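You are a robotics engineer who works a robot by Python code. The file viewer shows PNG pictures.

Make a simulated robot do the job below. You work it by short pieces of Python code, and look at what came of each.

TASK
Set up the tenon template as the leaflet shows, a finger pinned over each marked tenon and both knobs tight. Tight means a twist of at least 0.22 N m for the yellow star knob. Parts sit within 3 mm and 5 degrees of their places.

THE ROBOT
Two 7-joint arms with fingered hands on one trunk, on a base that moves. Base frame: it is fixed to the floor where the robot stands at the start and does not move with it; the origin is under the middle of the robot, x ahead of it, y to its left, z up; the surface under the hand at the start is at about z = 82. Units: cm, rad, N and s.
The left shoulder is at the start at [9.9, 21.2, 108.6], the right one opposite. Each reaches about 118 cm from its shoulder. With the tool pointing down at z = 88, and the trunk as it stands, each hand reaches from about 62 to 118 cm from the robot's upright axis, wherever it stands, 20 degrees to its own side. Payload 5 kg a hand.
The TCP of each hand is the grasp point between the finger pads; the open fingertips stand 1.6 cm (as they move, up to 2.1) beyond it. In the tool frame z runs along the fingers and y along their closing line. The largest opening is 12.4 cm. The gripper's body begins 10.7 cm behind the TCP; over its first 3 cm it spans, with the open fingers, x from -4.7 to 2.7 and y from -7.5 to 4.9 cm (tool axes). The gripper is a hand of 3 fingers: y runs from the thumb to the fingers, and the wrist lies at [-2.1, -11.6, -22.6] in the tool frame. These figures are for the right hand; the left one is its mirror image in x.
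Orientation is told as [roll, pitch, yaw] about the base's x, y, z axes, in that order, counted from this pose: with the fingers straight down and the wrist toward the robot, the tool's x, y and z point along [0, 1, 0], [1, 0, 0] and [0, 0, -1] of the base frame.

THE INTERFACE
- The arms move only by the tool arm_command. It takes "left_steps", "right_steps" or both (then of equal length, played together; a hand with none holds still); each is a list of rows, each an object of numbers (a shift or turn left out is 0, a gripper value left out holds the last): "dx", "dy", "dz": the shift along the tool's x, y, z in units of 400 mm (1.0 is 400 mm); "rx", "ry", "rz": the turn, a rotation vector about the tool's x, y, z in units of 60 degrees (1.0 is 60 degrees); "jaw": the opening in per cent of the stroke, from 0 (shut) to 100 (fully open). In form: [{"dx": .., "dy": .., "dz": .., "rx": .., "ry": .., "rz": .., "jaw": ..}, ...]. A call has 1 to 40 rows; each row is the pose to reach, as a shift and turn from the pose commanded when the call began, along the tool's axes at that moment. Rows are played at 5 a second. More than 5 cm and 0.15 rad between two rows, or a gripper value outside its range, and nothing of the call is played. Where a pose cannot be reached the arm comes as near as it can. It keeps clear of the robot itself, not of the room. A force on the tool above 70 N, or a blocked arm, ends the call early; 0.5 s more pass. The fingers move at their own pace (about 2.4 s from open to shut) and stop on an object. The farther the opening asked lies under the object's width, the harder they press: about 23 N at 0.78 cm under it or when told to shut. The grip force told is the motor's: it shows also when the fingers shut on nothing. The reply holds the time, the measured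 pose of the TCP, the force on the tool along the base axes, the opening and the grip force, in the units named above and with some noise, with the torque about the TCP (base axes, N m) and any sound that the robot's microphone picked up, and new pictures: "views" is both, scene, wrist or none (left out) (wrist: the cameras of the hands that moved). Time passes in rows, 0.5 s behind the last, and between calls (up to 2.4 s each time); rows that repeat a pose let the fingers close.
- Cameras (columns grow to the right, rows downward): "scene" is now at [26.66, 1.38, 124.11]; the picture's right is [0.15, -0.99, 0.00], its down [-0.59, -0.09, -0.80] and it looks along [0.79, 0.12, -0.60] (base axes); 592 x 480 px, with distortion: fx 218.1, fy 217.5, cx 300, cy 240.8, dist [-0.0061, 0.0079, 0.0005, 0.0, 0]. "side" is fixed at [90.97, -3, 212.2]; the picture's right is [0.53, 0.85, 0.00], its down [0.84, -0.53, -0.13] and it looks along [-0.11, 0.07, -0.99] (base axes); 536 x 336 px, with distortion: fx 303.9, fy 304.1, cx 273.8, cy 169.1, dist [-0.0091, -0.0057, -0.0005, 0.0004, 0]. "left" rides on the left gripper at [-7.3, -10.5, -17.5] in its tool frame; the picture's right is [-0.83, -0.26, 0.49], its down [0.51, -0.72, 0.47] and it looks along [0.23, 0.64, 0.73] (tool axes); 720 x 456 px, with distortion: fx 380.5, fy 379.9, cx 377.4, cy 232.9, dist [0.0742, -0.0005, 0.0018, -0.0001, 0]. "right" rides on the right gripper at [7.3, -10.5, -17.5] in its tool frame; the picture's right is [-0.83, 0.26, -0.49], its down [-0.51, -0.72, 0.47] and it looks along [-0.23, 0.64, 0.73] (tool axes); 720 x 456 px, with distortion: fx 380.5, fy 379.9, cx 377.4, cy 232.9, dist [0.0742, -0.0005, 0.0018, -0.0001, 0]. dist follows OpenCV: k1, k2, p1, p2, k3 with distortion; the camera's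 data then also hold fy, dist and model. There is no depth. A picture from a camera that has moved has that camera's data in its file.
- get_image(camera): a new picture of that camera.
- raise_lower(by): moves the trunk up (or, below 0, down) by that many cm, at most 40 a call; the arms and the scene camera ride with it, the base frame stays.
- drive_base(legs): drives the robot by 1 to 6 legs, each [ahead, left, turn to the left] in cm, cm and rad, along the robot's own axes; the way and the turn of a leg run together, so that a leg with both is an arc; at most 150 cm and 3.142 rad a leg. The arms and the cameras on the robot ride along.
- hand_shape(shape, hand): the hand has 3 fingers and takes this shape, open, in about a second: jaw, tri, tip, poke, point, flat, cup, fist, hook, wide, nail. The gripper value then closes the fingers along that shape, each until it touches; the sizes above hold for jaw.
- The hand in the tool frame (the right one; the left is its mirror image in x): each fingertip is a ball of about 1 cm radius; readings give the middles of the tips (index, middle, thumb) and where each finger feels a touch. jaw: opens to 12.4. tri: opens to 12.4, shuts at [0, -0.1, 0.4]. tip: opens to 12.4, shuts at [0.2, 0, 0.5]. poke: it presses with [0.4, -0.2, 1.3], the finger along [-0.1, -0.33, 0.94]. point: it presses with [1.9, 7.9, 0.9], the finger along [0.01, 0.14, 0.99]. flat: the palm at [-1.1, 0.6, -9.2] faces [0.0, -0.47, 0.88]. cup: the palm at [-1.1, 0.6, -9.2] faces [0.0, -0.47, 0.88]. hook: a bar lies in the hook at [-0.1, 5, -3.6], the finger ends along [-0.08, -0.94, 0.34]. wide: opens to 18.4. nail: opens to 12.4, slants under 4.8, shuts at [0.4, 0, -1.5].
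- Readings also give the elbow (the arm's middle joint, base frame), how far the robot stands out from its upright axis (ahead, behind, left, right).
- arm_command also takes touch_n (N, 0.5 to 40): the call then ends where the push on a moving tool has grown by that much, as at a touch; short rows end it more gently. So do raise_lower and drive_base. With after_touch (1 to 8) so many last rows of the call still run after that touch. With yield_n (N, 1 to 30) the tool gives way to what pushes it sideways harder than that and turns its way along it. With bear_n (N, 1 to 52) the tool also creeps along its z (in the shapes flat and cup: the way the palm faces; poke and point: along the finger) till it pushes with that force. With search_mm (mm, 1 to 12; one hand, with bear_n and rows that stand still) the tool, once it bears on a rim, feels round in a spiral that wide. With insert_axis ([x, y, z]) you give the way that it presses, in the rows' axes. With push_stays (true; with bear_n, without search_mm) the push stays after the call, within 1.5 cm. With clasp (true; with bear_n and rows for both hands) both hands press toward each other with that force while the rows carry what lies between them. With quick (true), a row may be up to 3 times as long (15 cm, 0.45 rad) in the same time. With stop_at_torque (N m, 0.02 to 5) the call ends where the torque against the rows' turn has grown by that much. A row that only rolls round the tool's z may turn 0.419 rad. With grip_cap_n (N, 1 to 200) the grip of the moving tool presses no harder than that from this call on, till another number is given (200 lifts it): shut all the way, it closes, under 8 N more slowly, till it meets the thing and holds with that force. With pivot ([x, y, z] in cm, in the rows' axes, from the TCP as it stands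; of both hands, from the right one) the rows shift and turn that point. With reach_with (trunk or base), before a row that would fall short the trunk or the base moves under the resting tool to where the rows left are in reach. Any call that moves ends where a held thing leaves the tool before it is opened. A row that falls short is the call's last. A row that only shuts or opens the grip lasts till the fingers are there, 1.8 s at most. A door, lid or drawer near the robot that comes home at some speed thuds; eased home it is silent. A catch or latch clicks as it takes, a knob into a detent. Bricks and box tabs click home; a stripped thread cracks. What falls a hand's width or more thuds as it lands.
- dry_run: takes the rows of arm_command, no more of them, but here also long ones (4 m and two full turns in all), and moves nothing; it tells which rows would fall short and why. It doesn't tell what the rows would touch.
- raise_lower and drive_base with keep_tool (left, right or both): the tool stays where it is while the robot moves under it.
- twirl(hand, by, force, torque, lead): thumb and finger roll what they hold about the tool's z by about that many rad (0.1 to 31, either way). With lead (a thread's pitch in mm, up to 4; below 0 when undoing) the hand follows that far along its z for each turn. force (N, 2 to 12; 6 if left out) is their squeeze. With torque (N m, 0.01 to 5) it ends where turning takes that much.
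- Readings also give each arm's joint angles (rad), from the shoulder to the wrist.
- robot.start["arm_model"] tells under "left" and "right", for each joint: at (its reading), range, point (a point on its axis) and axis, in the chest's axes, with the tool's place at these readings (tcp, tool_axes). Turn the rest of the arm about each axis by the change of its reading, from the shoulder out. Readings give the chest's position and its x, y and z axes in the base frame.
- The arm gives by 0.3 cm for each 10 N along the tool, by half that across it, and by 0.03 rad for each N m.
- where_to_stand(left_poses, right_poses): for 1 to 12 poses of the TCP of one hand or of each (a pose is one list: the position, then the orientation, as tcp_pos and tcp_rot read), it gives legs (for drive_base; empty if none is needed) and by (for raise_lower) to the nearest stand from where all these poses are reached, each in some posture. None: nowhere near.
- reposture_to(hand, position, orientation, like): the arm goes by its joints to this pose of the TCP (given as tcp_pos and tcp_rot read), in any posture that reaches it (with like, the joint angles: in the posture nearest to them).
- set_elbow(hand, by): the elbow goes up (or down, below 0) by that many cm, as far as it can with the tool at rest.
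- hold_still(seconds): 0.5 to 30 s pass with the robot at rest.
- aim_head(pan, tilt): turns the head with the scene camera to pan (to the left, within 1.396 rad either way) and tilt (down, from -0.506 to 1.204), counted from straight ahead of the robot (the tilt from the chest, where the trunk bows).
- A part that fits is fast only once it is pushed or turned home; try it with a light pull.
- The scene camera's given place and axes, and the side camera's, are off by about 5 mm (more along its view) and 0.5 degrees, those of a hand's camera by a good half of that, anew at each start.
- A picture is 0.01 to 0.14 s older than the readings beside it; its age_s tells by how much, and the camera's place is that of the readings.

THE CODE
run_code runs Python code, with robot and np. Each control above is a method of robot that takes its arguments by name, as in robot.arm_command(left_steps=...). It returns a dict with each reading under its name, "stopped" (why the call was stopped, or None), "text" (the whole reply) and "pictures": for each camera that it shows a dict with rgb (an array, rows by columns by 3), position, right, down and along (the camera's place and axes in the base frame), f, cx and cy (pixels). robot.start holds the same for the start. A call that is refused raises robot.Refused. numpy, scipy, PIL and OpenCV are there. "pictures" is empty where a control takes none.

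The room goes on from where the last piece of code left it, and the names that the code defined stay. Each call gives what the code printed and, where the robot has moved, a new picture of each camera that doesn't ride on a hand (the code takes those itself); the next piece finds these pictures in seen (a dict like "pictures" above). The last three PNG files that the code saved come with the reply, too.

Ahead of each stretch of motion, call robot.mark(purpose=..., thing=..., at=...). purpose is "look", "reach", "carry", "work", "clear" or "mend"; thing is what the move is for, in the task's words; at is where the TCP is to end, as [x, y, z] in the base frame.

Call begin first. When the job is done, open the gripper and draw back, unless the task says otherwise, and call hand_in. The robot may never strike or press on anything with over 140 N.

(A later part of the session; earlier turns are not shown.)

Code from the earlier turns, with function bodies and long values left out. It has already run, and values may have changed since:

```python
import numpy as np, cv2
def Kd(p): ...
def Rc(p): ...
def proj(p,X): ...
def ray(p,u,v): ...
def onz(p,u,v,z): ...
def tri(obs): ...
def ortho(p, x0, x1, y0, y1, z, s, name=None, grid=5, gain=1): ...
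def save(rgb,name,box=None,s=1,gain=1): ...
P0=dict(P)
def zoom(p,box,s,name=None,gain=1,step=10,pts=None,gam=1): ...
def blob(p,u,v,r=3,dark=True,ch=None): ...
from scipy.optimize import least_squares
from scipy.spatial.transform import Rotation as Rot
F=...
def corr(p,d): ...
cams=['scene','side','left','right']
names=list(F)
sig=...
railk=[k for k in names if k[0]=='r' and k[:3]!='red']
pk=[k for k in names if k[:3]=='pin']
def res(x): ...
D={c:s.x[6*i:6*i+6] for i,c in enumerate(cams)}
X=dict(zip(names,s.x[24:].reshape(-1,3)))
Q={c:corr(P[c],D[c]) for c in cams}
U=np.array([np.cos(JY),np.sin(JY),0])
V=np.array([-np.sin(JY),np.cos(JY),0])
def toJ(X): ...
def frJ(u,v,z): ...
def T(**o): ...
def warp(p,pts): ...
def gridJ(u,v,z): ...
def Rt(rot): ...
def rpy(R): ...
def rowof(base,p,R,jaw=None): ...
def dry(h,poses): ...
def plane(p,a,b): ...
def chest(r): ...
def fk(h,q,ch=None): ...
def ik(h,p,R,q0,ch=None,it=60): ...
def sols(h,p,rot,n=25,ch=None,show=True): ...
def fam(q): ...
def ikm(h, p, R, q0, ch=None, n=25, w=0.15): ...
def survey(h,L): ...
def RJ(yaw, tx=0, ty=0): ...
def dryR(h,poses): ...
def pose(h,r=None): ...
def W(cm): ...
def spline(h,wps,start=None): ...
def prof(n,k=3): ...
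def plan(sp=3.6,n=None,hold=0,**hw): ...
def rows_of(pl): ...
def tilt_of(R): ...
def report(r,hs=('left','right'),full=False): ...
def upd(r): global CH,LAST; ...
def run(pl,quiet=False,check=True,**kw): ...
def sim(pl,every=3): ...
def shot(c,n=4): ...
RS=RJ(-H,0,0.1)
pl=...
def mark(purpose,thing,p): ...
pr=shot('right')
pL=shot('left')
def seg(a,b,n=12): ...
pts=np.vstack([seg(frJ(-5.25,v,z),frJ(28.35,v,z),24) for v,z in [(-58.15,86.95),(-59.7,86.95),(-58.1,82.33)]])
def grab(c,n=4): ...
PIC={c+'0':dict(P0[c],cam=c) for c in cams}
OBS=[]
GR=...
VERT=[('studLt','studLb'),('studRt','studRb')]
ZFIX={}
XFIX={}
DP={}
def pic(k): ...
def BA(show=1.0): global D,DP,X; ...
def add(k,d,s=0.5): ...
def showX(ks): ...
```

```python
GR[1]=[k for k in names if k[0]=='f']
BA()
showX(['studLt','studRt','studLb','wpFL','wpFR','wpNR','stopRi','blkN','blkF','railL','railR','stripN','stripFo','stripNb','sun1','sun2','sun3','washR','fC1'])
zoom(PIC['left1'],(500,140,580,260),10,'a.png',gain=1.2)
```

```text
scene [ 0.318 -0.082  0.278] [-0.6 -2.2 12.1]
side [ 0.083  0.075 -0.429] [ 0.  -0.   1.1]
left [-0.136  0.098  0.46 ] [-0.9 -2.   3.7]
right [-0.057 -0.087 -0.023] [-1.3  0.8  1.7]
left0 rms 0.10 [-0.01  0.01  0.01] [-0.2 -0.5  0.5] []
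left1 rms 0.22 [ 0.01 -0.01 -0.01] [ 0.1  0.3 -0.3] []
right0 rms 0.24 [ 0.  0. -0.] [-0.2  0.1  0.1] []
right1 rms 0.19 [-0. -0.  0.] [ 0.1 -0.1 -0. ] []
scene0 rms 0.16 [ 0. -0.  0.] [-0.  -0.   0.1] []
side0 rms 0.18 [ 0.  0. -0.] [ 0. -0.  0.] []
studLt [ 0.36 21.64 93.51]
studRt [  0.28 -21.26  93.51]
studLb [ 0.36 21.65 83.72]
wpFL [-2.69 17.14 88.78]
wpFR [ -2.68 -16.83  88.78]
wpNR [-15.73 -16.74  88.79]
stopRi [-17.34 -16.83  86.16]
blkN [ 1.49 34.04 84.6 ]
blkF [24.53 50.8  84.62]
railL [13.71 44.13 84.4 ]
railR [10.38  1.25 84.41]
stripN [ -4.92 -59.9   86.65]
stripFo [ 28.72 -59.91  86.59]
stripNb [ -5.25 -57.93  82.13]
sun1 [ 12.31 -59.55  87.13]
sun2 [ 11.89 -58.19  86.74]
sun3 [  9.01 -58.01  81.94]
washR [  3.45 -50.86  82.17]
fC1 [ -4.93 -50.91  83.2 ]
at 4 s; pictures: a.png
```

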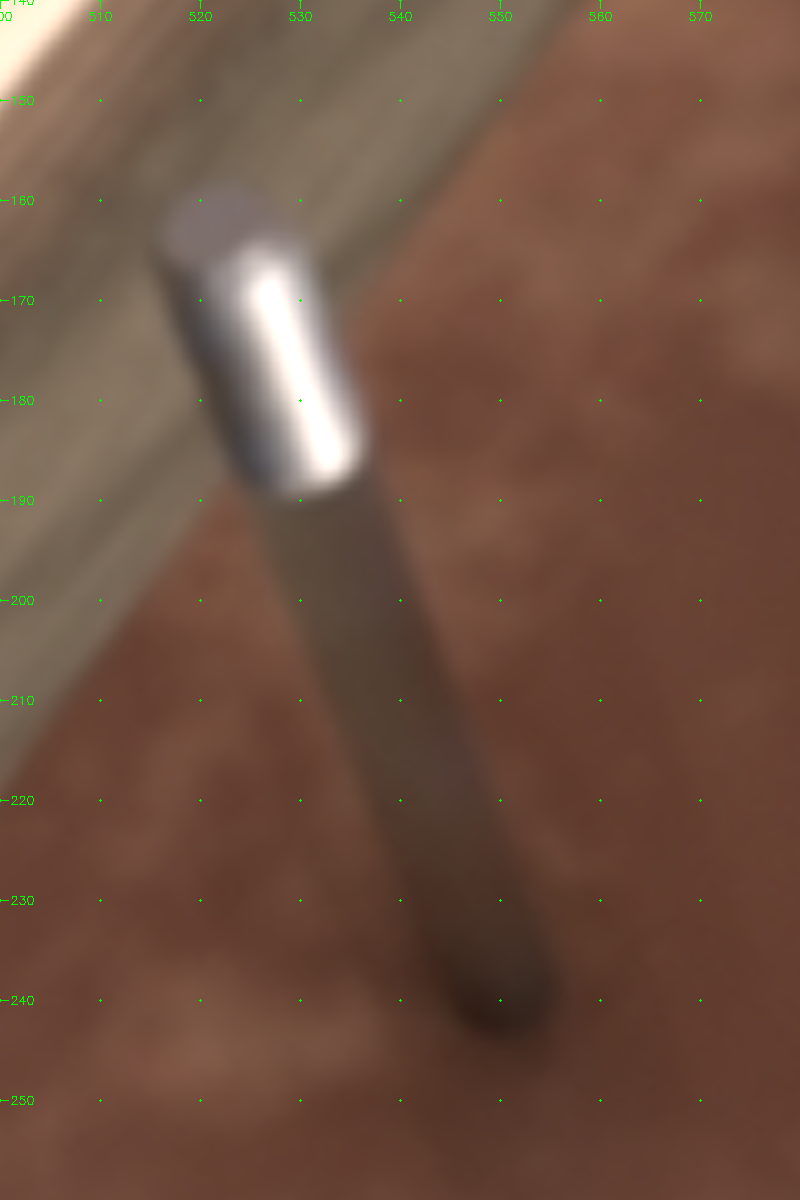

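```python
pl=plan(sp=2.5,right=[(frJ(6.25,-58.95,86.6),RS,W(3.4))],hold=1)
p_,R_,j_=pl['right'][-1]; pl['right']+=[(p_,R_,0.)]
r=run(pl)
PIC['r2']=grab('right'); zoom(PIC['r2'],(0,100,520,456),2.8,'a.png',step=20)
print(r['text'])
```

```text
right J [  6.33 -59.08  86.53] yaw,tx,ty [-1.577  0.002  0.101] F [-0.1, -0.1, 0.1] T [-0.01, 0.04, 0.0] gap 0.97 grip 23.0
   q [-0.433, 2.398, 0.75, 1.463, 1.368, -1.386, 2.131] elbJ [-38. -58. 124.] tips [[0.93, 1.49, 0.47], [-1.43, 1.42, 0.54], [0.15, -1.68, 0.27]]
   {"left joints allow a turn about the tool's z of": [3.142, -2.793], "right joints allow a turn about the tool's z of": [1.396, -3.84], 'left_mean force': [0.01, 0.14, 0.08], 'right_mean force': [0.06, -0.01, 0.27], 'right_touch': [[0.94, 0.76, 0.55], [-1.52, 0.8, 0.5], [0.08, -0.83, 0.31]]}
t 7.1 chest [8.36, -0.0, 109.67] [-0.02, -0.08, 0.0]
clock: 7.1
left_tcp_pos: [69.39, 44.47, 95.04]
left_tcp_rot: [0.001, 0.002, -0.35]
left_contact_force: [-0.3, -0.9, -1.1]
left_mean force: [0.01, 0.14, 0.08]
left_ft_torque: [0.01, 0.02, 0.0]
left_finger_gap: 7.66
left_grip_force: 0.1
left_shape: jaw
left_fingertips: [[-0.88, 4.79, 0.47], [1.58, 4.78, 0.31], [-0.01, -4.76, 0.4]]
left_joint angles: [1.702, 1.401, -0.812, 1.939, 1.487, -1.211, 0.162]
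left_elbow: [20.37, 67.85, 105.61]
right_tcp_pos: [87.7, -46.49, 86.53]
right_tcp_rot: [0.101, 0.002, -1.433]
right_contact_force: [-0.1, -0.1, 0.1]
right_mean force: [0.06, -0.01, 0.27]
right_ft_torque: [-0.01, 0.04, 0.0]
right_finger_gap: 0.97
right_grip_force: 23.0
right_shape: jaw
right_fingertips: [[0.93, 1.49, 0.47], [-1.43, 1.42, 0.54], [0.15, -1.68, 0.27]]
right_touch: [[0.94, 0.76, 0.55], [-1.52, 0.8, 0.5], [0.08, -0.83, 0.31]]
right_joint angles: [-0.433, 2.398, 0.75, 1.463, 1.368, -1.386, 2.131]
right_elbow: [43.44, -52.09, 124.15]
right joints allow a turn about the tool's z of: [1.396, -3.84]
trunk travel left (down, up): [-27.5, 28.8]
robot x, y, heading: [-0.02, -0.08, 0.0]
stands out: [93.0, 29.7, 76.2, 61.3]
chest position: [8.36, -0.0, 109.67]
chest axes: [[0.8066, 0.0, -0.5911], [0.0, 1.0, 0.0], [0.5911, 0.0, 0.8066]]
head pan, tilt: [0.154, 0.644]
at 7 s; pictures: scene, side, a.png
```

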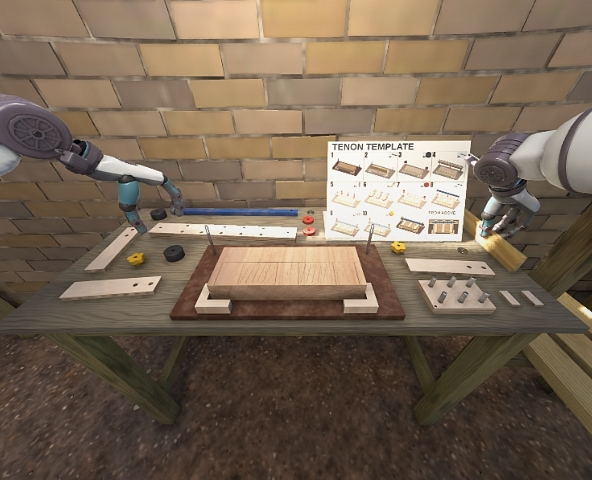

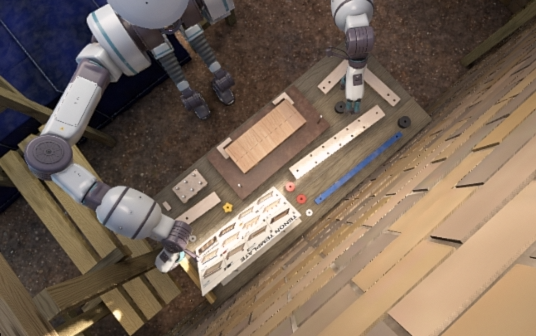

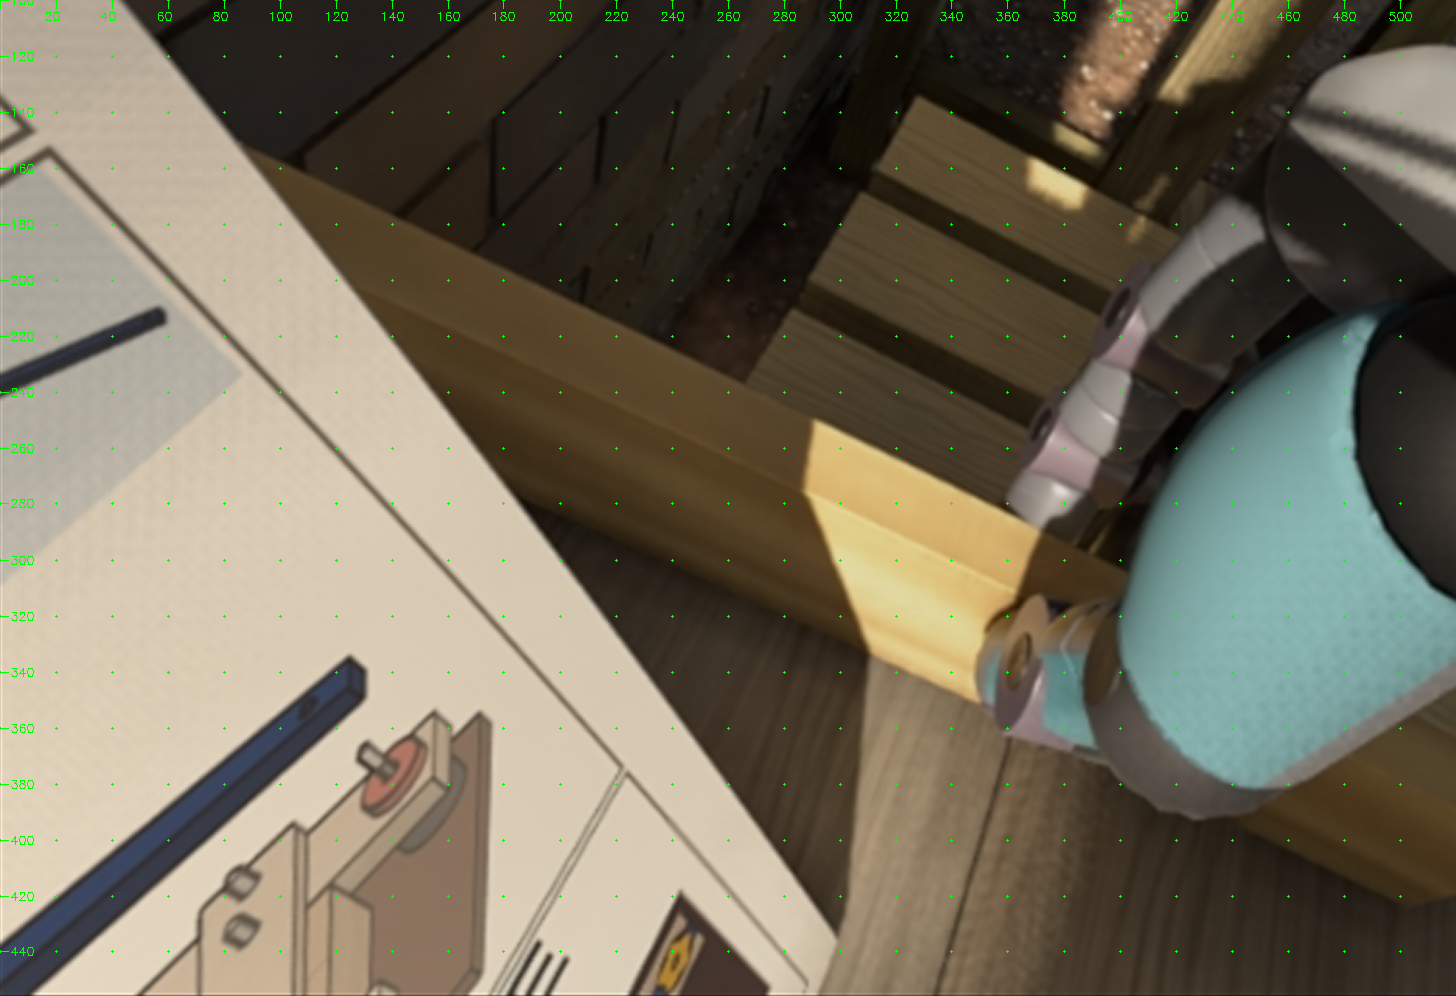

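```python
G0=pose('right')
pl=plan(sp=3.2,right=[(frJ(6.0,-59.05,89.5),RS),(frJ(-4,-57,96),RJ(-1.52,0,.1)),(frJ(-13,-47,99.5),RJ(-1.2,0,.1)),(frJ(-16.5,-26,100.5),RJ(-.55,0,.1)),(frJ(-17,-8,97),RJ(-.05,0,.1)),(frJ(-17,-5.3,93.6),RJ(0,0,.1))],hold=2)
print(len(pl['right'])); sim(pl,4)
mark('carry','backing strip',frJ(-16.5,-5.3,90.6))
r=run(pl)
PIC['r3']=grab('right'); PIC['s3']=grab('scene'); PIC['d3']=grab('side')
zoom(PIC['r3'],(0,0,720,456),2,'a.png',step=20)
zoom(PIC['s3'],(170,230,410,330),6,'b.png')
```

```text
29
right 0 [  6. -59.  87.] e0.000 [-0.43  2.39  0.76  1.47  1.37 -1.39  2.13] elb [-38. -58. 124.] wr [  2. -48. 109.]
right 4 [ -0. -58.  94.] e0.000 [-0.26  2.27  0.76  1.67  1.35 -1.51  2.11] elb [-45. -61. 127.] wr [ -5. -47. 117.]
right 8 [-10. -52.  98.] e0.000 [-0.05  2.12  0.75  2.02  1.32 -1.6   2.09] elb [-54. -65. 128.] wr [-17. -42. 121.]
right 12 [-15. -41. 100.] e0.000 [ 0.01  2.11  0.82  2.26  1.34 -1.53  1.98] elb [-55. -65. 129.] wr [-25. -33. 122.]
right 16 [-16. -28. 100.] e0.000 [-0.02  2.23  0.93  2.37  1.37 -1.37  1.89] elb [-52. -62. 132.] wr [-28. -25. 123.]
right 20 [-17. -16.  99.] e0.000 [-0.12  2.4   1.06  2.39  1.36 -1.2   1.8 ] elb [-45. -57. 135.] wr [-29. -17. 122.]
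right 24 [-17.  -6.  95.] e0.000 [-0.28  2.56  1.14  2.37  1.23 -1.12  1.81] elb [-37. -51. 133.] wr [-29. -10. 117.]
right 28 [-17.  -5.  94.] e0.000 [-0.38  2.56  1.21  2.37  1.19 -1.19  1.8 ] elb [-35. -51. 130.] wr [-29. -10. 116.]
right J [-17.11  -5.26  93.62] yaw,tx,ty [ 0.    -0.001  0.097] F [-0.1, 0.9, -1.0] T [0.1, -0.03, 0.02] gap 0.95 grip 22.8
   q [-0.408, 2.553, 1.237, 2.375, 1.176, -1.211, 1.796] elbJ [-34. -52. 128.] tips [[0.74, 1.42, 0.5], [-1.48, 1.39, 0.37], [0.01, -1.61, 0.29]]
   {"left joints allow a turn about the tool's z of": [3.142, -2.793], "right joints allow a turn about the tool's z of": [0.175, -2.269], 'left_mean force': [-0.27, -0.34, -0.1], 'right_mean force': [0.11, -0.08, -0.95], 'right_touch': [[0.7, 0.85, 0.55], [-1.55, 0.74, 0.39], [0.01, -0.85, 0.4]]}
t 13.2 chest [8.36, -0.04, 109.67] [-0.02, -0.08, 0.0]
at 13 s; pictures: scene, side, a.png, b.png
```

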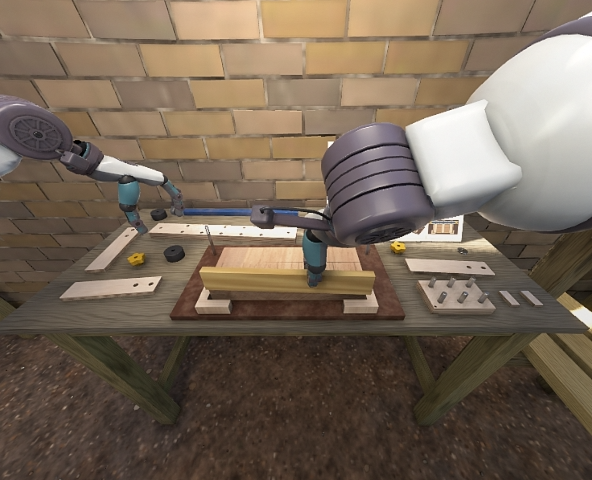

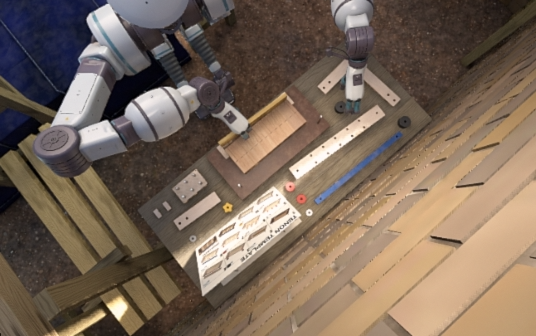

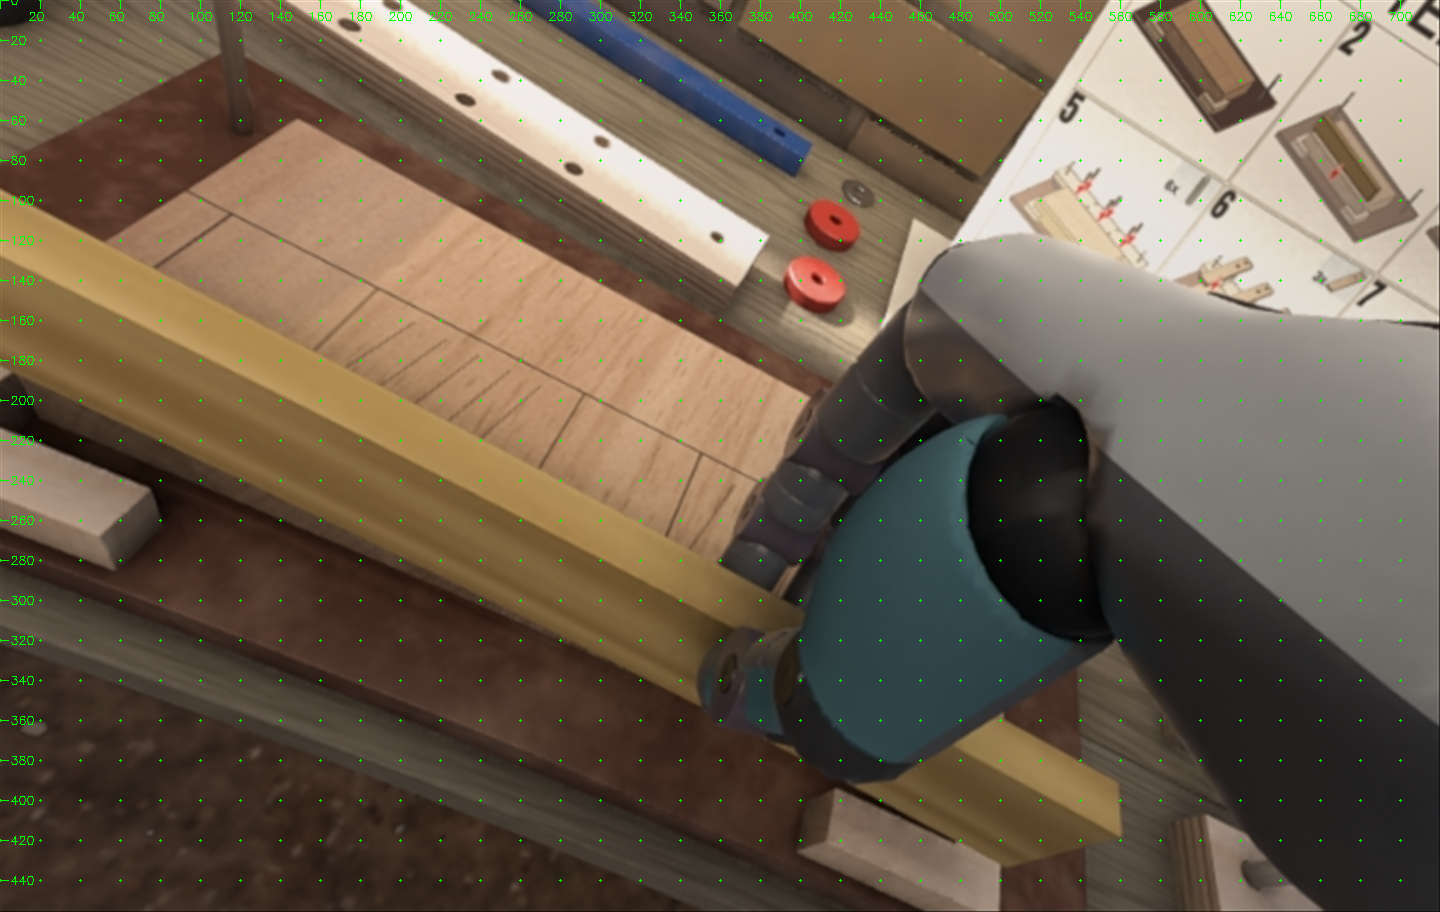

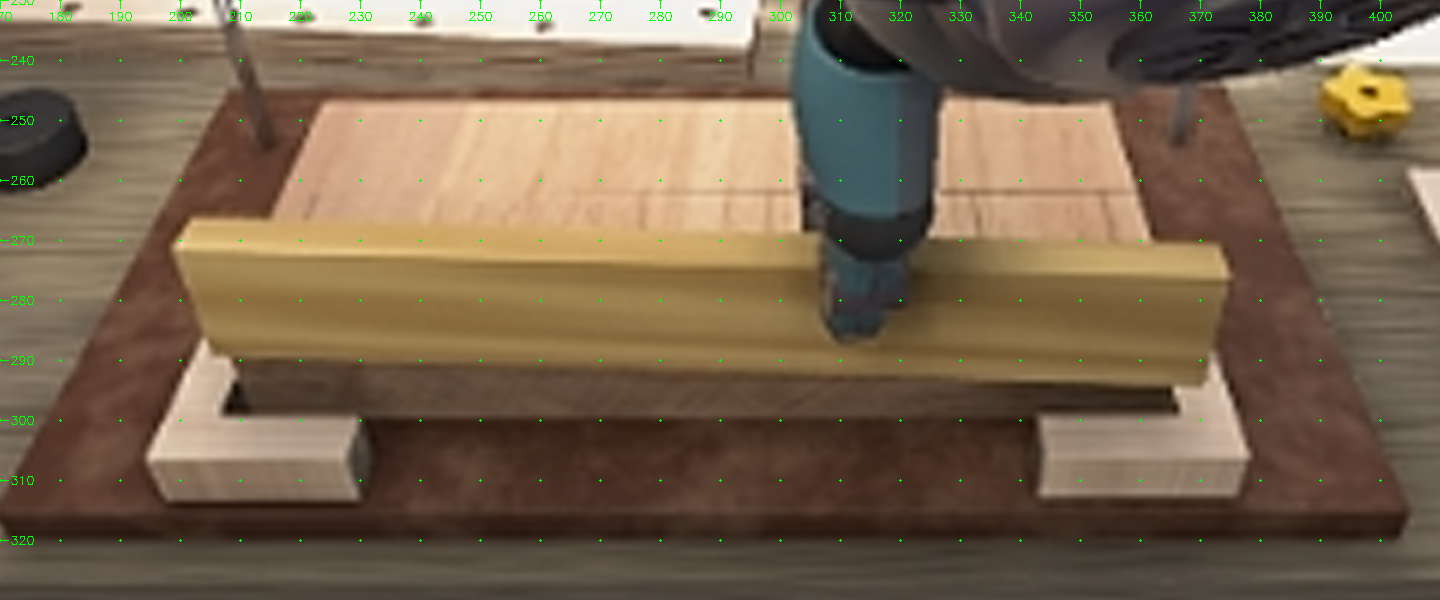

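```python
add('r3',{'railR':(358.2,118.4),'r5f':(301,70.6),'r5n':(286.8,84.3),'r4f':(250.5,37.8),'r4n':(232.7,50),'r3n':(175,12.5),'blueR':(389.8,66.2),'redF':(417.9,110.2),'redN':(408.7,139),'washF':(429,96.7),'wpFL':(148.8,59.2),'baseFL':(121,27.5),'studLb':(121,63)},0.6)
add('scene0',{'stopLin':(230,299.4),'stopRin':(342.7,299),'stopLino':(227.5,306.5),'stopRino':(343.2,306.3),'stopLi':(207,299.3)},0.5)
add('r3',{'stopLin':(76,244),'stopLino':(49,269.5),'stopRin':(418.5,394),'stopRino':(413,418)},1.0)
GR.append(['stopLin','stopRin','stopLino','stopRino','stopRi','stopRo','stopLi'])
add('d3',{'stopLi':(285.6,98.8)},2)
X['stopLi']=frJ(-17.3,17.1,86.2)
BA()
showX(['studLt','studRt','wpFL','wpFR','wpNR','stopRi','stopLi','stopLin','stopRin','stopLino','stopRino','blkN','washF'])
zoom(PIC['d3'],(205,80,305,170),12,'a.png')
zoom(PIC['r3'],(380,340,600,456),6,'b.png',gain=1.3)
zoom(PIC['r3'],(0,20,200,300),4,'c.png',gain=1.4)
```

```text
scene [ 0.288 -0.145  0.212] [-1.6 -2.9 11.5]
side [ 0.197  0.032 -0.585] [ 0.  -0.5  0.2]
left [-0.174  0.189  0.441] [-1.  -2.7  3.4]
right [-0.018 -0.004 -0.098] [1.2 1.5 3.7]
d3 rms 1.87 [-0. -0. -0.] [ 0.1 -0.1 -0. ] [('stopLi', [-2.3, -1.3])]
left0 rms 0.11 [-0.01  0.    0.01] [ 0.  -0.6  0.4] []
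left1 rms 0.45 [ 0.01  0.   -0.01] [-0.1  0.4 -0.2] [('baseFL', [0.2, -1.4]), ('studLt', [-1.2, 0.6]), ('studLb', [0.3, 1.2])]
r3 rms 0.70 [ 0.01 -0.    0.  ] [0.4 0.5 0.3] [('baseFL', [-2.7, -1.2]), ('studLb', [0.4, 2.6])]
right0 rms 0.26 [-0.    0.01 -0.  ] [-0.5 -0.3 -0.1] [('stripNb', [-0.9, 0.6])]
right1 rms 0.17 [-0. -0.  0.] [ 0.2 -0.1  0. ] []
scene0 rms 0.18 [ 0. -0.  0.] [-0.  -0.1  0.1] []
side0 rms 0.18 [ 0.  0. -0.] [-0.1  0.1  0. ] []
studLt [ 0.33 21.82 93.54]
studRt [  0.33 -21.21  93.54]
wpFL [-2.71 17.27 88.8 ]
wpFR [ -2.67 -16.77  88.8 ]
wpNR [-15.73 -16.7   88.8 ]
stopRi [-17.37 -16.78  86.22]
stopLi [-17.32  17.26  86.22]
stopLin [-17.37  12.31  86.22]
stopRin [-17.39 -11.76  86.22]
stopLino [-19.28  12.3   86.22]
stopRino [-19.09 -11.64  86.22]
blkN [ 1.47 34.16 84.59]
washF [27.13 -6.38 82.1 ]
at 13 s; pictures: a.png, b.png, c.png
```

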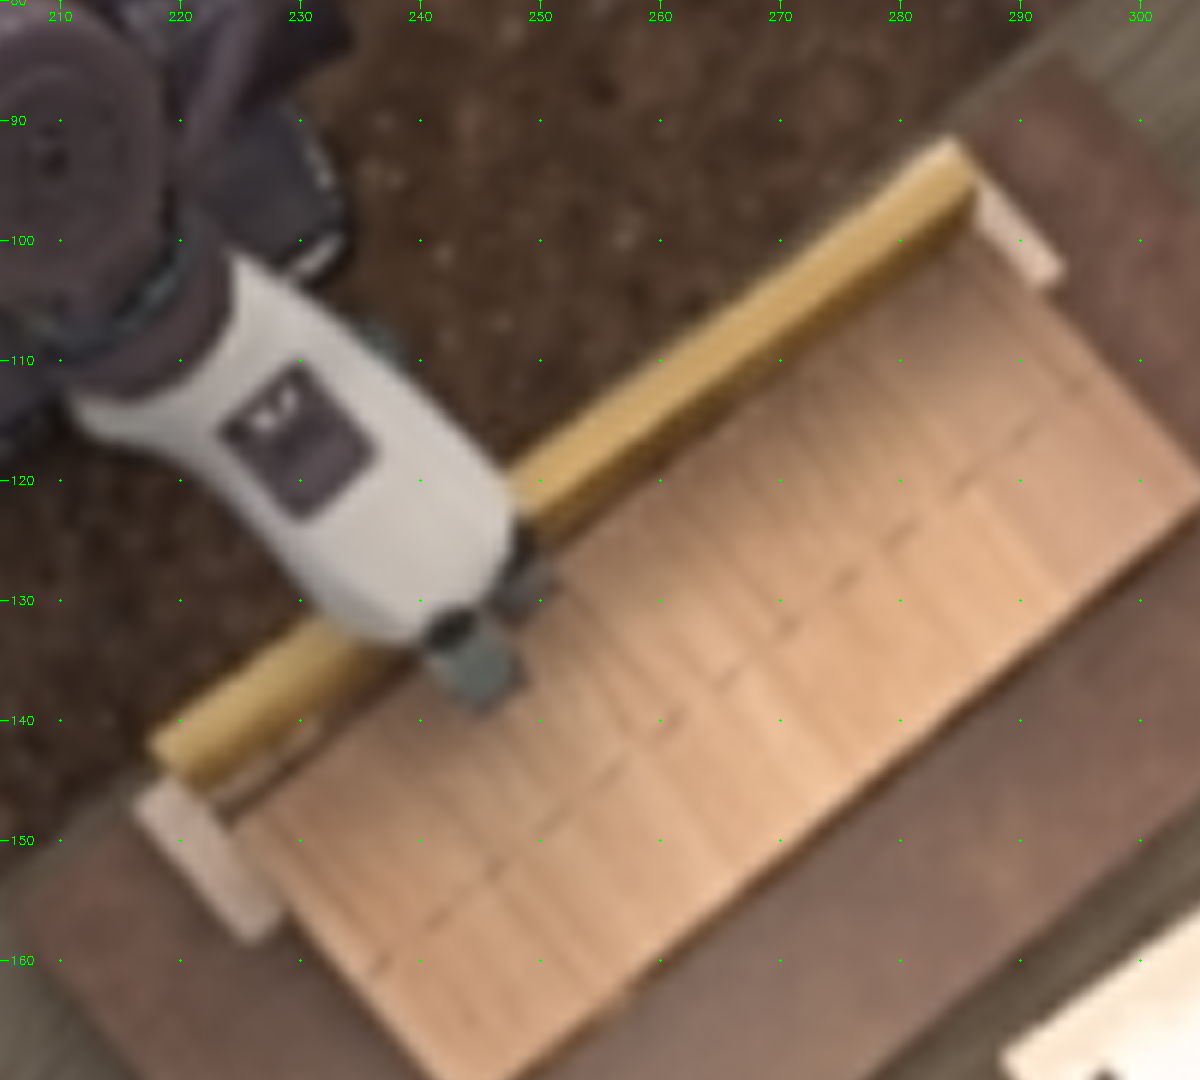

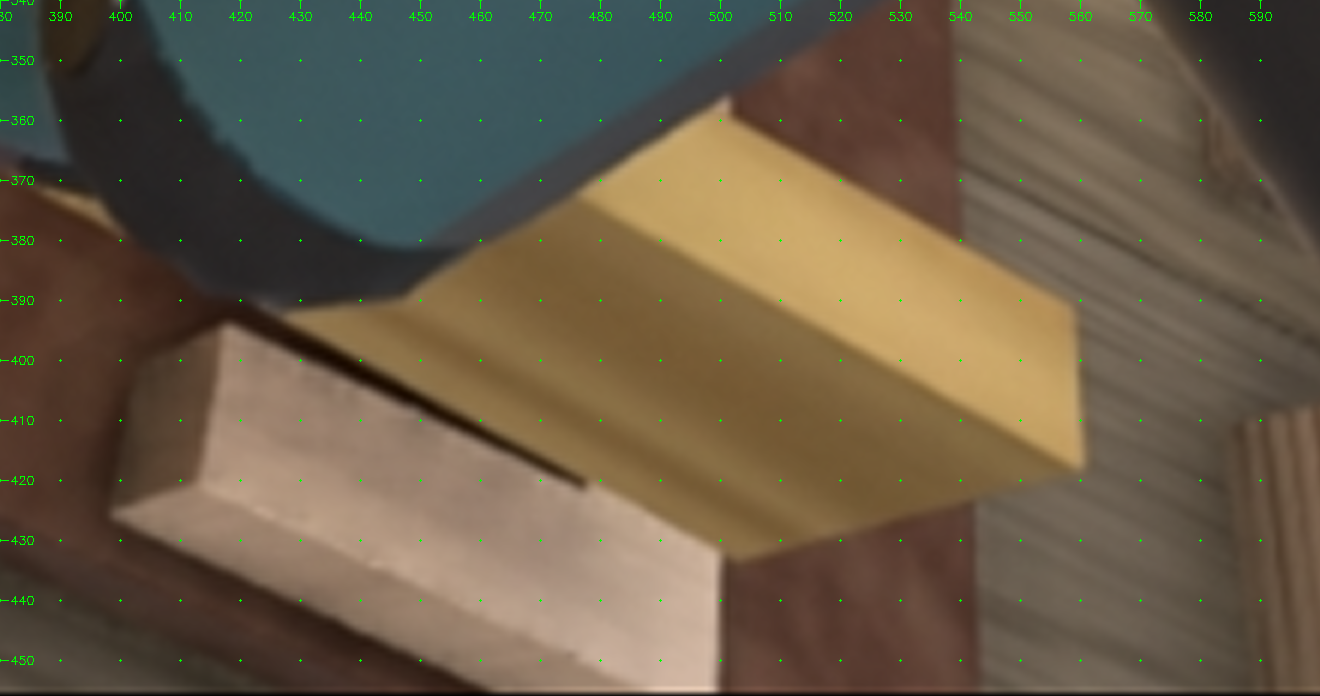

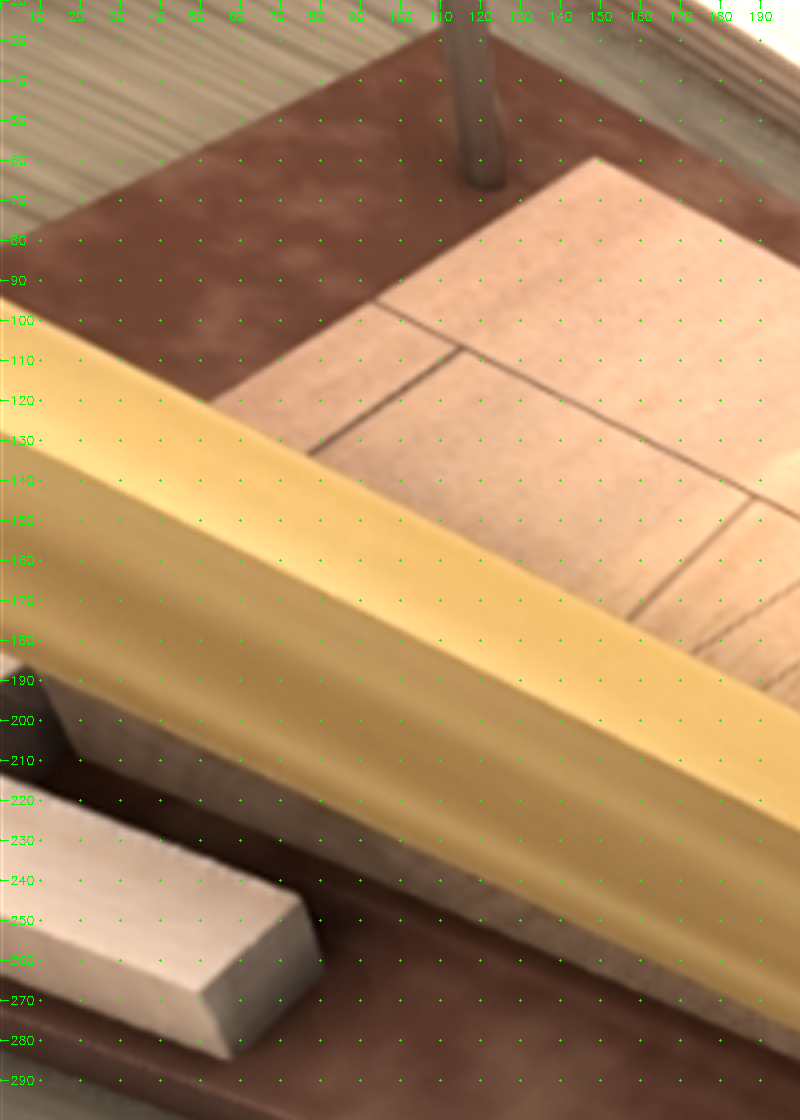

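```python
OBS[:]=[o for o in OBS if not(o[0]=='d3' or (o[0]=='r3' and o[1] in('baseFL','stopRin','stopRino','stopLino','stopLin','studLb')))]
add('r3',{'stopLin':(75.3,244),'stopLino':(49.3,268.2),'stopRin':(417.5,393.5),'stopRino':(413,420.5),'stopRi':(477.8,421.9),'studLb':(121,64)},0.7)
add('s3',{'stopRi':(366.3,298.7),'stopRo':(378.1,305.8),'stopLi':(206.7,299.2),'stopRin':(342.6,298.9),'stopLin':(229.8,299.3),'knobR':(398,245.2)},0.5)
BA()
showX(['studLt','studRt','wpFL','wpFR','wpNR','stopRi','stopLi','stopLin','stopRin','stopLino','stopRino'])
from scipy.ndimage import map_coordinates
def edgepts(p,Xs,dirs,rng=3.0):
    # for 3-D points on edges: the nearest strong edge along the picture normal
    uv=proj(p,Xs); t=proj(p,Xs+dirs*0.05)-uv; t/=np.linalg.norm(t,axis=1)[:,None]+1e-12
    n=np.c_[-t[:,1],t[:,0]]; ss=np.arange(-rng-1,rng+1.01,0.125); rgb=np.asarray(p['rgb'],float)
    out=[]; 
    for i in range(len(uv)):
        pr=0
        for dt in(-1,0,1):
            q=uv[i]+ss[:,None]*n[i]+dt*t[i]
            pr=pr+np.stack([map_coordinates(rgb[...,c],[q[:,1],q[:,0]],order=1,mode='nearest') for c in range(3)],1)/3
        g=np.linalg.norm(pr[8:]-pr[:-8],axis=1); sg=ss[4:-4]
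        g=np.convolve(g,np.ones(7)/7,'same'); m=np.abs(sg)<=rng
        k=np.argmax(g*m*(1-0.3*(sg/rng)**2)); w=np.clip(g-0.7*g[k],0,None)*(np.abs(sg-sg[k])<=1.2)
        s0=(w*sg).sum()/(w.sum()+1e-9)
        inside=3<uv[i,0]<rgb.shape[1]-4 and 3<uv[i,1]<rgb.shape[0]-4
        out.append((s0,g[k] if inside else 0))
    out=np.array(out)
    return uv+out[:,:1]*n,n,out[:,1]
def edgefit(model,x0,sg,pts=None,rngs=(4,2.5,1.5),gmin=6,show=True):
    # model(x) -> list of (picture, points, directions); pts(x) -> extra residuals
    x=np.array(x0,float); x0=np.array(x0,float); sg=np.array(sg,float)
    for rng in rngs:
        M=model(x); E=[edgepts(p,Xs,ds,rng if p['cam'] in('left','right') else min(rng,2)) for p,Xs,ds in M]
        def f(x):
            o=[(x-x0)/sg]
            for (p,Xs,ds),(tg,n,g) in zip(model(x),E):
                o.append(((proj(p,Xs)-tg)*n).sum(1)*(g>gmin)/0.4/np.sqrt(max(1,len(Xs)/4)))
            if pts: o.append(pts(x))
            return np.concatenate(o)
        x=least_squares(f,x,loss='soft_l1',x_scale=sg).x
    if show:
        print('res',[(p['cam'][:2],round(float(np.median(((proj(p,Xs)-tg)*n).sum(1))),2)) for (p,Xs,ds),(tg,n,g) in zip(model(x),E)])
    return x
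RJ0=np.array([U,V,[0,0,1.]]).T
def boxedge(c,R,dim,a,b,t0=0.08,t1=0.92,n=8):
    a=np.array(a)*dim/2; b=np.array(b)*dim/2; t=np.linspace(t0,t1,n)[:,None]
    return c+(a+(b-a)*t)@R.T,np.tile(R@(b-a)/np.linalg.norm(b-a),(n,1))
def stripmodel(ps,pr,pd):
    def m(x):
        c=frJ(*x[:3]); R=RJ0@Rot.from_rotvec(x[3:6]).as_matrix(); dim=x[6:9]; o=[]
        e=lambda p,*a,**k:o.append((p,)+boxedge(c,R,dim,*a,**k))
        for (uu,zz) in[(1,1),(-1,1),(-1,-1)]:
            e(ps,(uu,1,zz),(uu,-1,zz),.03,.55); e(ps,(uu,1,zz),(uu,-1,zz),.78,.97,4)
            e(pr,(uu,1,zz),(uu,-1,zz),.15,.56); e(pr,(uu,1,zz),(uu,-1,zz),.9,.98,4)
        for vv in(1,-1):
            e(ps,(-1,vv,1),(-1,vv,-1),.15,.85,4); e(ps,(-1,vv,1),(1,vv,1),.3,.7,2)
        e(pr,(-1,-1,1),(-1,-1,-1),.15,.85,4); e(pr,(-1,-1,1),(1,-1,1),.2,.8,3)
        if pd is not None:
            e(pd,(1,1,1),(1,-1,1),.03,.5); e(pd,(-1,1,1),(-1,-1,1),.15,.5); e(pd,(-1,1,1),(-1,-1,1),.85,.97,3)
        return o
    return m
m=stripmodel(pic('s3'),pic('r3'),pic('d3'))
xs=edgefit(m,[-17,0.2,91.4,0,0,-0.025,1.5,33.6,4.6],[.5,.5,.5,.05,.05,.05,.1,.3,.2],rngs=(7,4,2.5,1.5))
print(xs)
def overlay(M,p,box,s,name,**k): zoom(p,box,s,name,pts=np.vstack([proj(q,Xs) for q,Xs,ds in M if q['cam']==p['cam']]),step=0,**k)
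overlay(m(xs),pic('r3'),(0,60,600,456),2.4,'a.png'); overlay(m(xs),pic('s3'),(180,250,400,320),7,'b.png')
```

```text
scene [ 0.315 -0.166  0.175] [-2.1 -3.1 11.6]
side [ 0.166  0.055 -0.612] [ 0.3 -0.3  0.2]
left [-0.163  0.192  0.406] [-1.3 -2.7  3.4]
right [-0.017 -0.013 -0.099] [0.8 1.5 2.9]
left0 rms 0.12 [-0.01  0.    0.01] [ 0.1 -0.6  0.4] []
left1 rms 0.24 [ 0.01  0.   -0.01] [-0.2  0.4 -0.2] []
r3 rms 0.18 [ 0.01 -0.    0.  ] [0.3 0.7 0.1] []
right0 rms 0.26 [-0.01  0.01 -0.01] [-0.5 -0.4 -0. ] [('stripNb', [-1.0, 0.6])]
right1 rms 0.17 [-0. -0.  0.] [ 0.2 -0.1  0. ] []
s3 rms 0.10 [ 0.  0. -0.] [0.  0.1 0. ] []
scene0 rms 0.17 [ 0. -0.  0.] [-0.1 -0.2  0.1] []
side0 rms 0.19 [ 0.  0. -0.] [ 0. -0.  0.] []
studLt [ 0.29 21.8  93.54]
studRt [  0.28 -21.23  93.54]
wpFL [-2.74 17.26 88.79]
wpFR [ -2.69 -16.78  88.79]
wpNR [-15.74 -16.71  88.79]
stopRi [-17.4  -16.79  86.25]
stopLi [-17.39  17.25  86.25]
stopLin [-17.41  12.31  86.25]
stopRin [-17.4  -11.71  86.25]
stopLino [-19.24  12.3   86.25]
stopRino [-19.22 -11.7   86.25]
res [('sc', 0.01), ('sc', 0.23), ('ri', -0.11), ('ri', 0.15), ('sc', -0.13), ('sc', -0.1), ('ri', 0.0), ('ri', 0.04), ('sc', 0.05), ('sc', -0.23), ('ri', 0.15), ('ri', -0.12), ('sc', 0.02), ('sc', 0.15), ('sc', 0.2), ('sc', -0.12), ('ri', -0.05), ('ri', -0.02), ('si', 0.04), ('si', -0.44), ('si', -0.35)]
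[-16.857   0.054  91.478  -0.003   0.039  -0.046   1.574  33.847   4.945]
at 13 s; pictures: a.png, b.png
```

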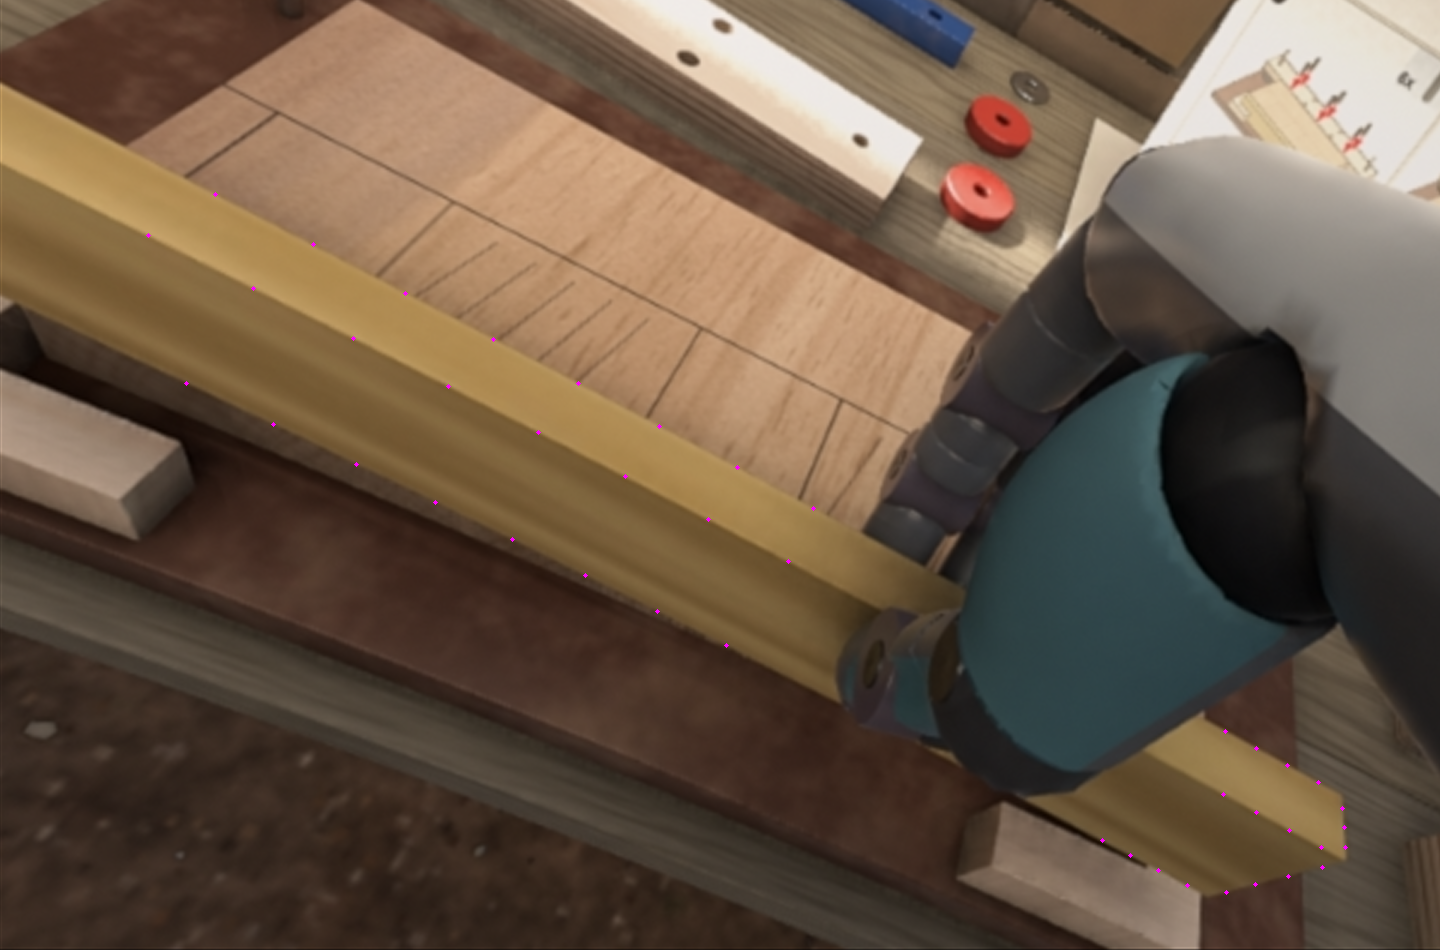

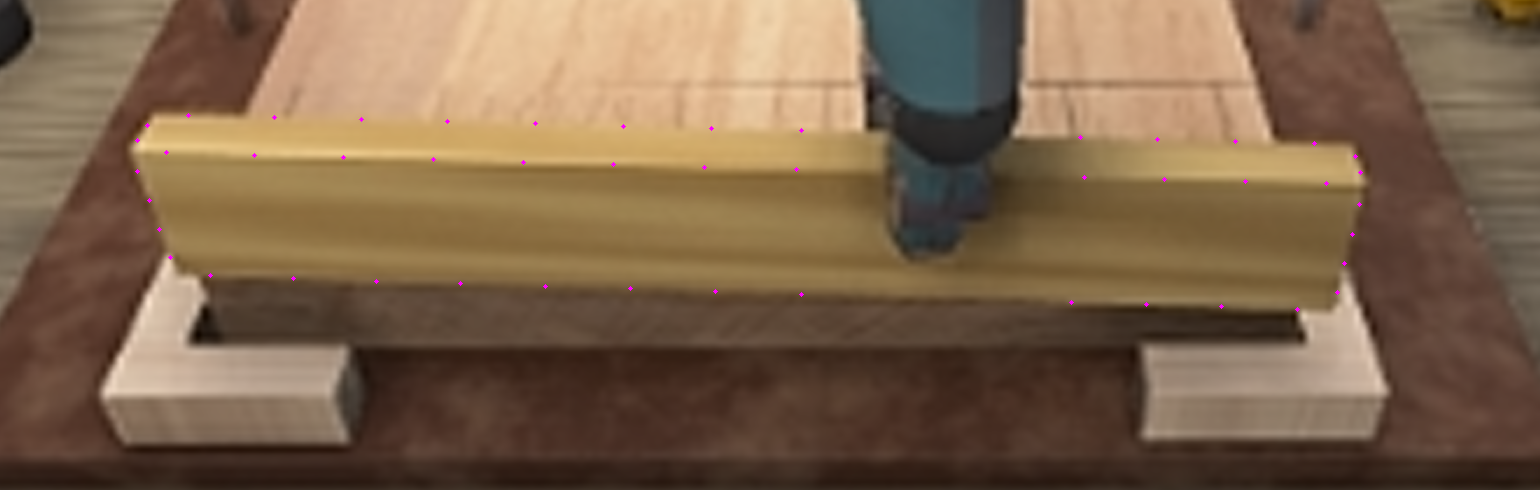

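```python
def objpose(x): return frJ(*x[:3]),RJ0@Rot.from_rotvec(x[3:6]).as_matrix()
def hold(h,x):
    p,R=pose(h); c,Ro=objpose(x); return R.T@(c-p),R.T@Ro
def tool_for(g,x):
    c,Ro=objpose(np.array(x,float)); R=Ro@g[1].T; return c-R@g[0],R
def obj_now(h,g):
    p,R=pose(h); return np.r_[toJ(p+R@g[0]),Rot.from_matrix(RJ0.T@R@g[1]).as_rotvec()]
gs=hold('right',xs)
pl=plan(n=8,right=[tool_for(gs,[-16.8,0.2,91.3,0,0,0]),tool_for(gs,[-16.68,0.23,89.2,0,0,0])],hold=2)
r=run(pl,touch_n=3)
x1=obj_now('right',gs); print(x1)
PIC['r4']=grab('right'); PIC['s4']=grab('scene'); PIC['d4']=grab('side')
DP['r4']=DP['r3']; DP['s4']=DP['s3']
m=stripmodel(pic('s4'),pic('r4'),pic('d4'))
xs2=edgefit(m,np.r_[x1,xs[6:]],[.3,.3,.3,.02,.02,.02,.01,.01,.01],rngs=(3,2,1.5)); print(xs2)
zoom(PIC['r4'],(0,100,600,456),2.4,'a.png',step=0,gain=1.3); zoom(PIC['s4'],(180,250,400,320),7,'b.png',step=0)
```

```text
right J [-16.63  -5.11  91.19] yaw,tx,ty [ 0.047 -0.036  0.098] F [-1.0, -0.3, -0.9] T [-0.08, -0.01, -0.1] gap 0.95 grip 23.1
   q [-0.513, 2.536, 1.262, 2.389, 1.054, -1.232, 1.772] elbJ [-33. -53. 125.] tips [[0.87, 1.4, 0.49], [-1.65, 1.38, 0.43], [0.18, -1.56, 0.36]]
   {"left joints allow a turn about the tool's z of": [3.142, -2.793], "right joints allow a turn about the tool's z of": [0.175, -2.269], 'left_mean force': [-0.03, -0.23, 0.06], 'right_mean force': [-0.25, 0.01, -1.52], 'right_touch': [[0.87, 0.79, 0.46], [-1.52, 0.71, 0.4], [0.03, -0.89, 0.45]]}
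t 15.5 chest [8.31, -0.01, 110.02] [-0.02, -0.08, 0.0]
[-16.555   0.219  89.063  -0.002   0.004   0.001]
res [('sc', -0.62), ('sc', 1.47), ('ri', 0.7), ('ri', 1.0), ('sc', -0.99), ('sc', 0.87), ('ri', -0.65), ('ri', 0.09), ('sc', -0.28), ('sc', 0.38), ('ri', 0.86), ('ri', -0.44), ('sc', 0.11), ('sc', -0.67), ('sc', 0.39), ('sc', -1.52), ('ri', -0.8), ('ri', -0.01), ('si', -0.15), ('si', -0.3), ('si', -1.64)]
[-16.492   0.214  88.697  -0.009   0.02    0.002   1.576  33.846   4.948]
at 16 s; pictures: scene, side, a.png, b.png
```

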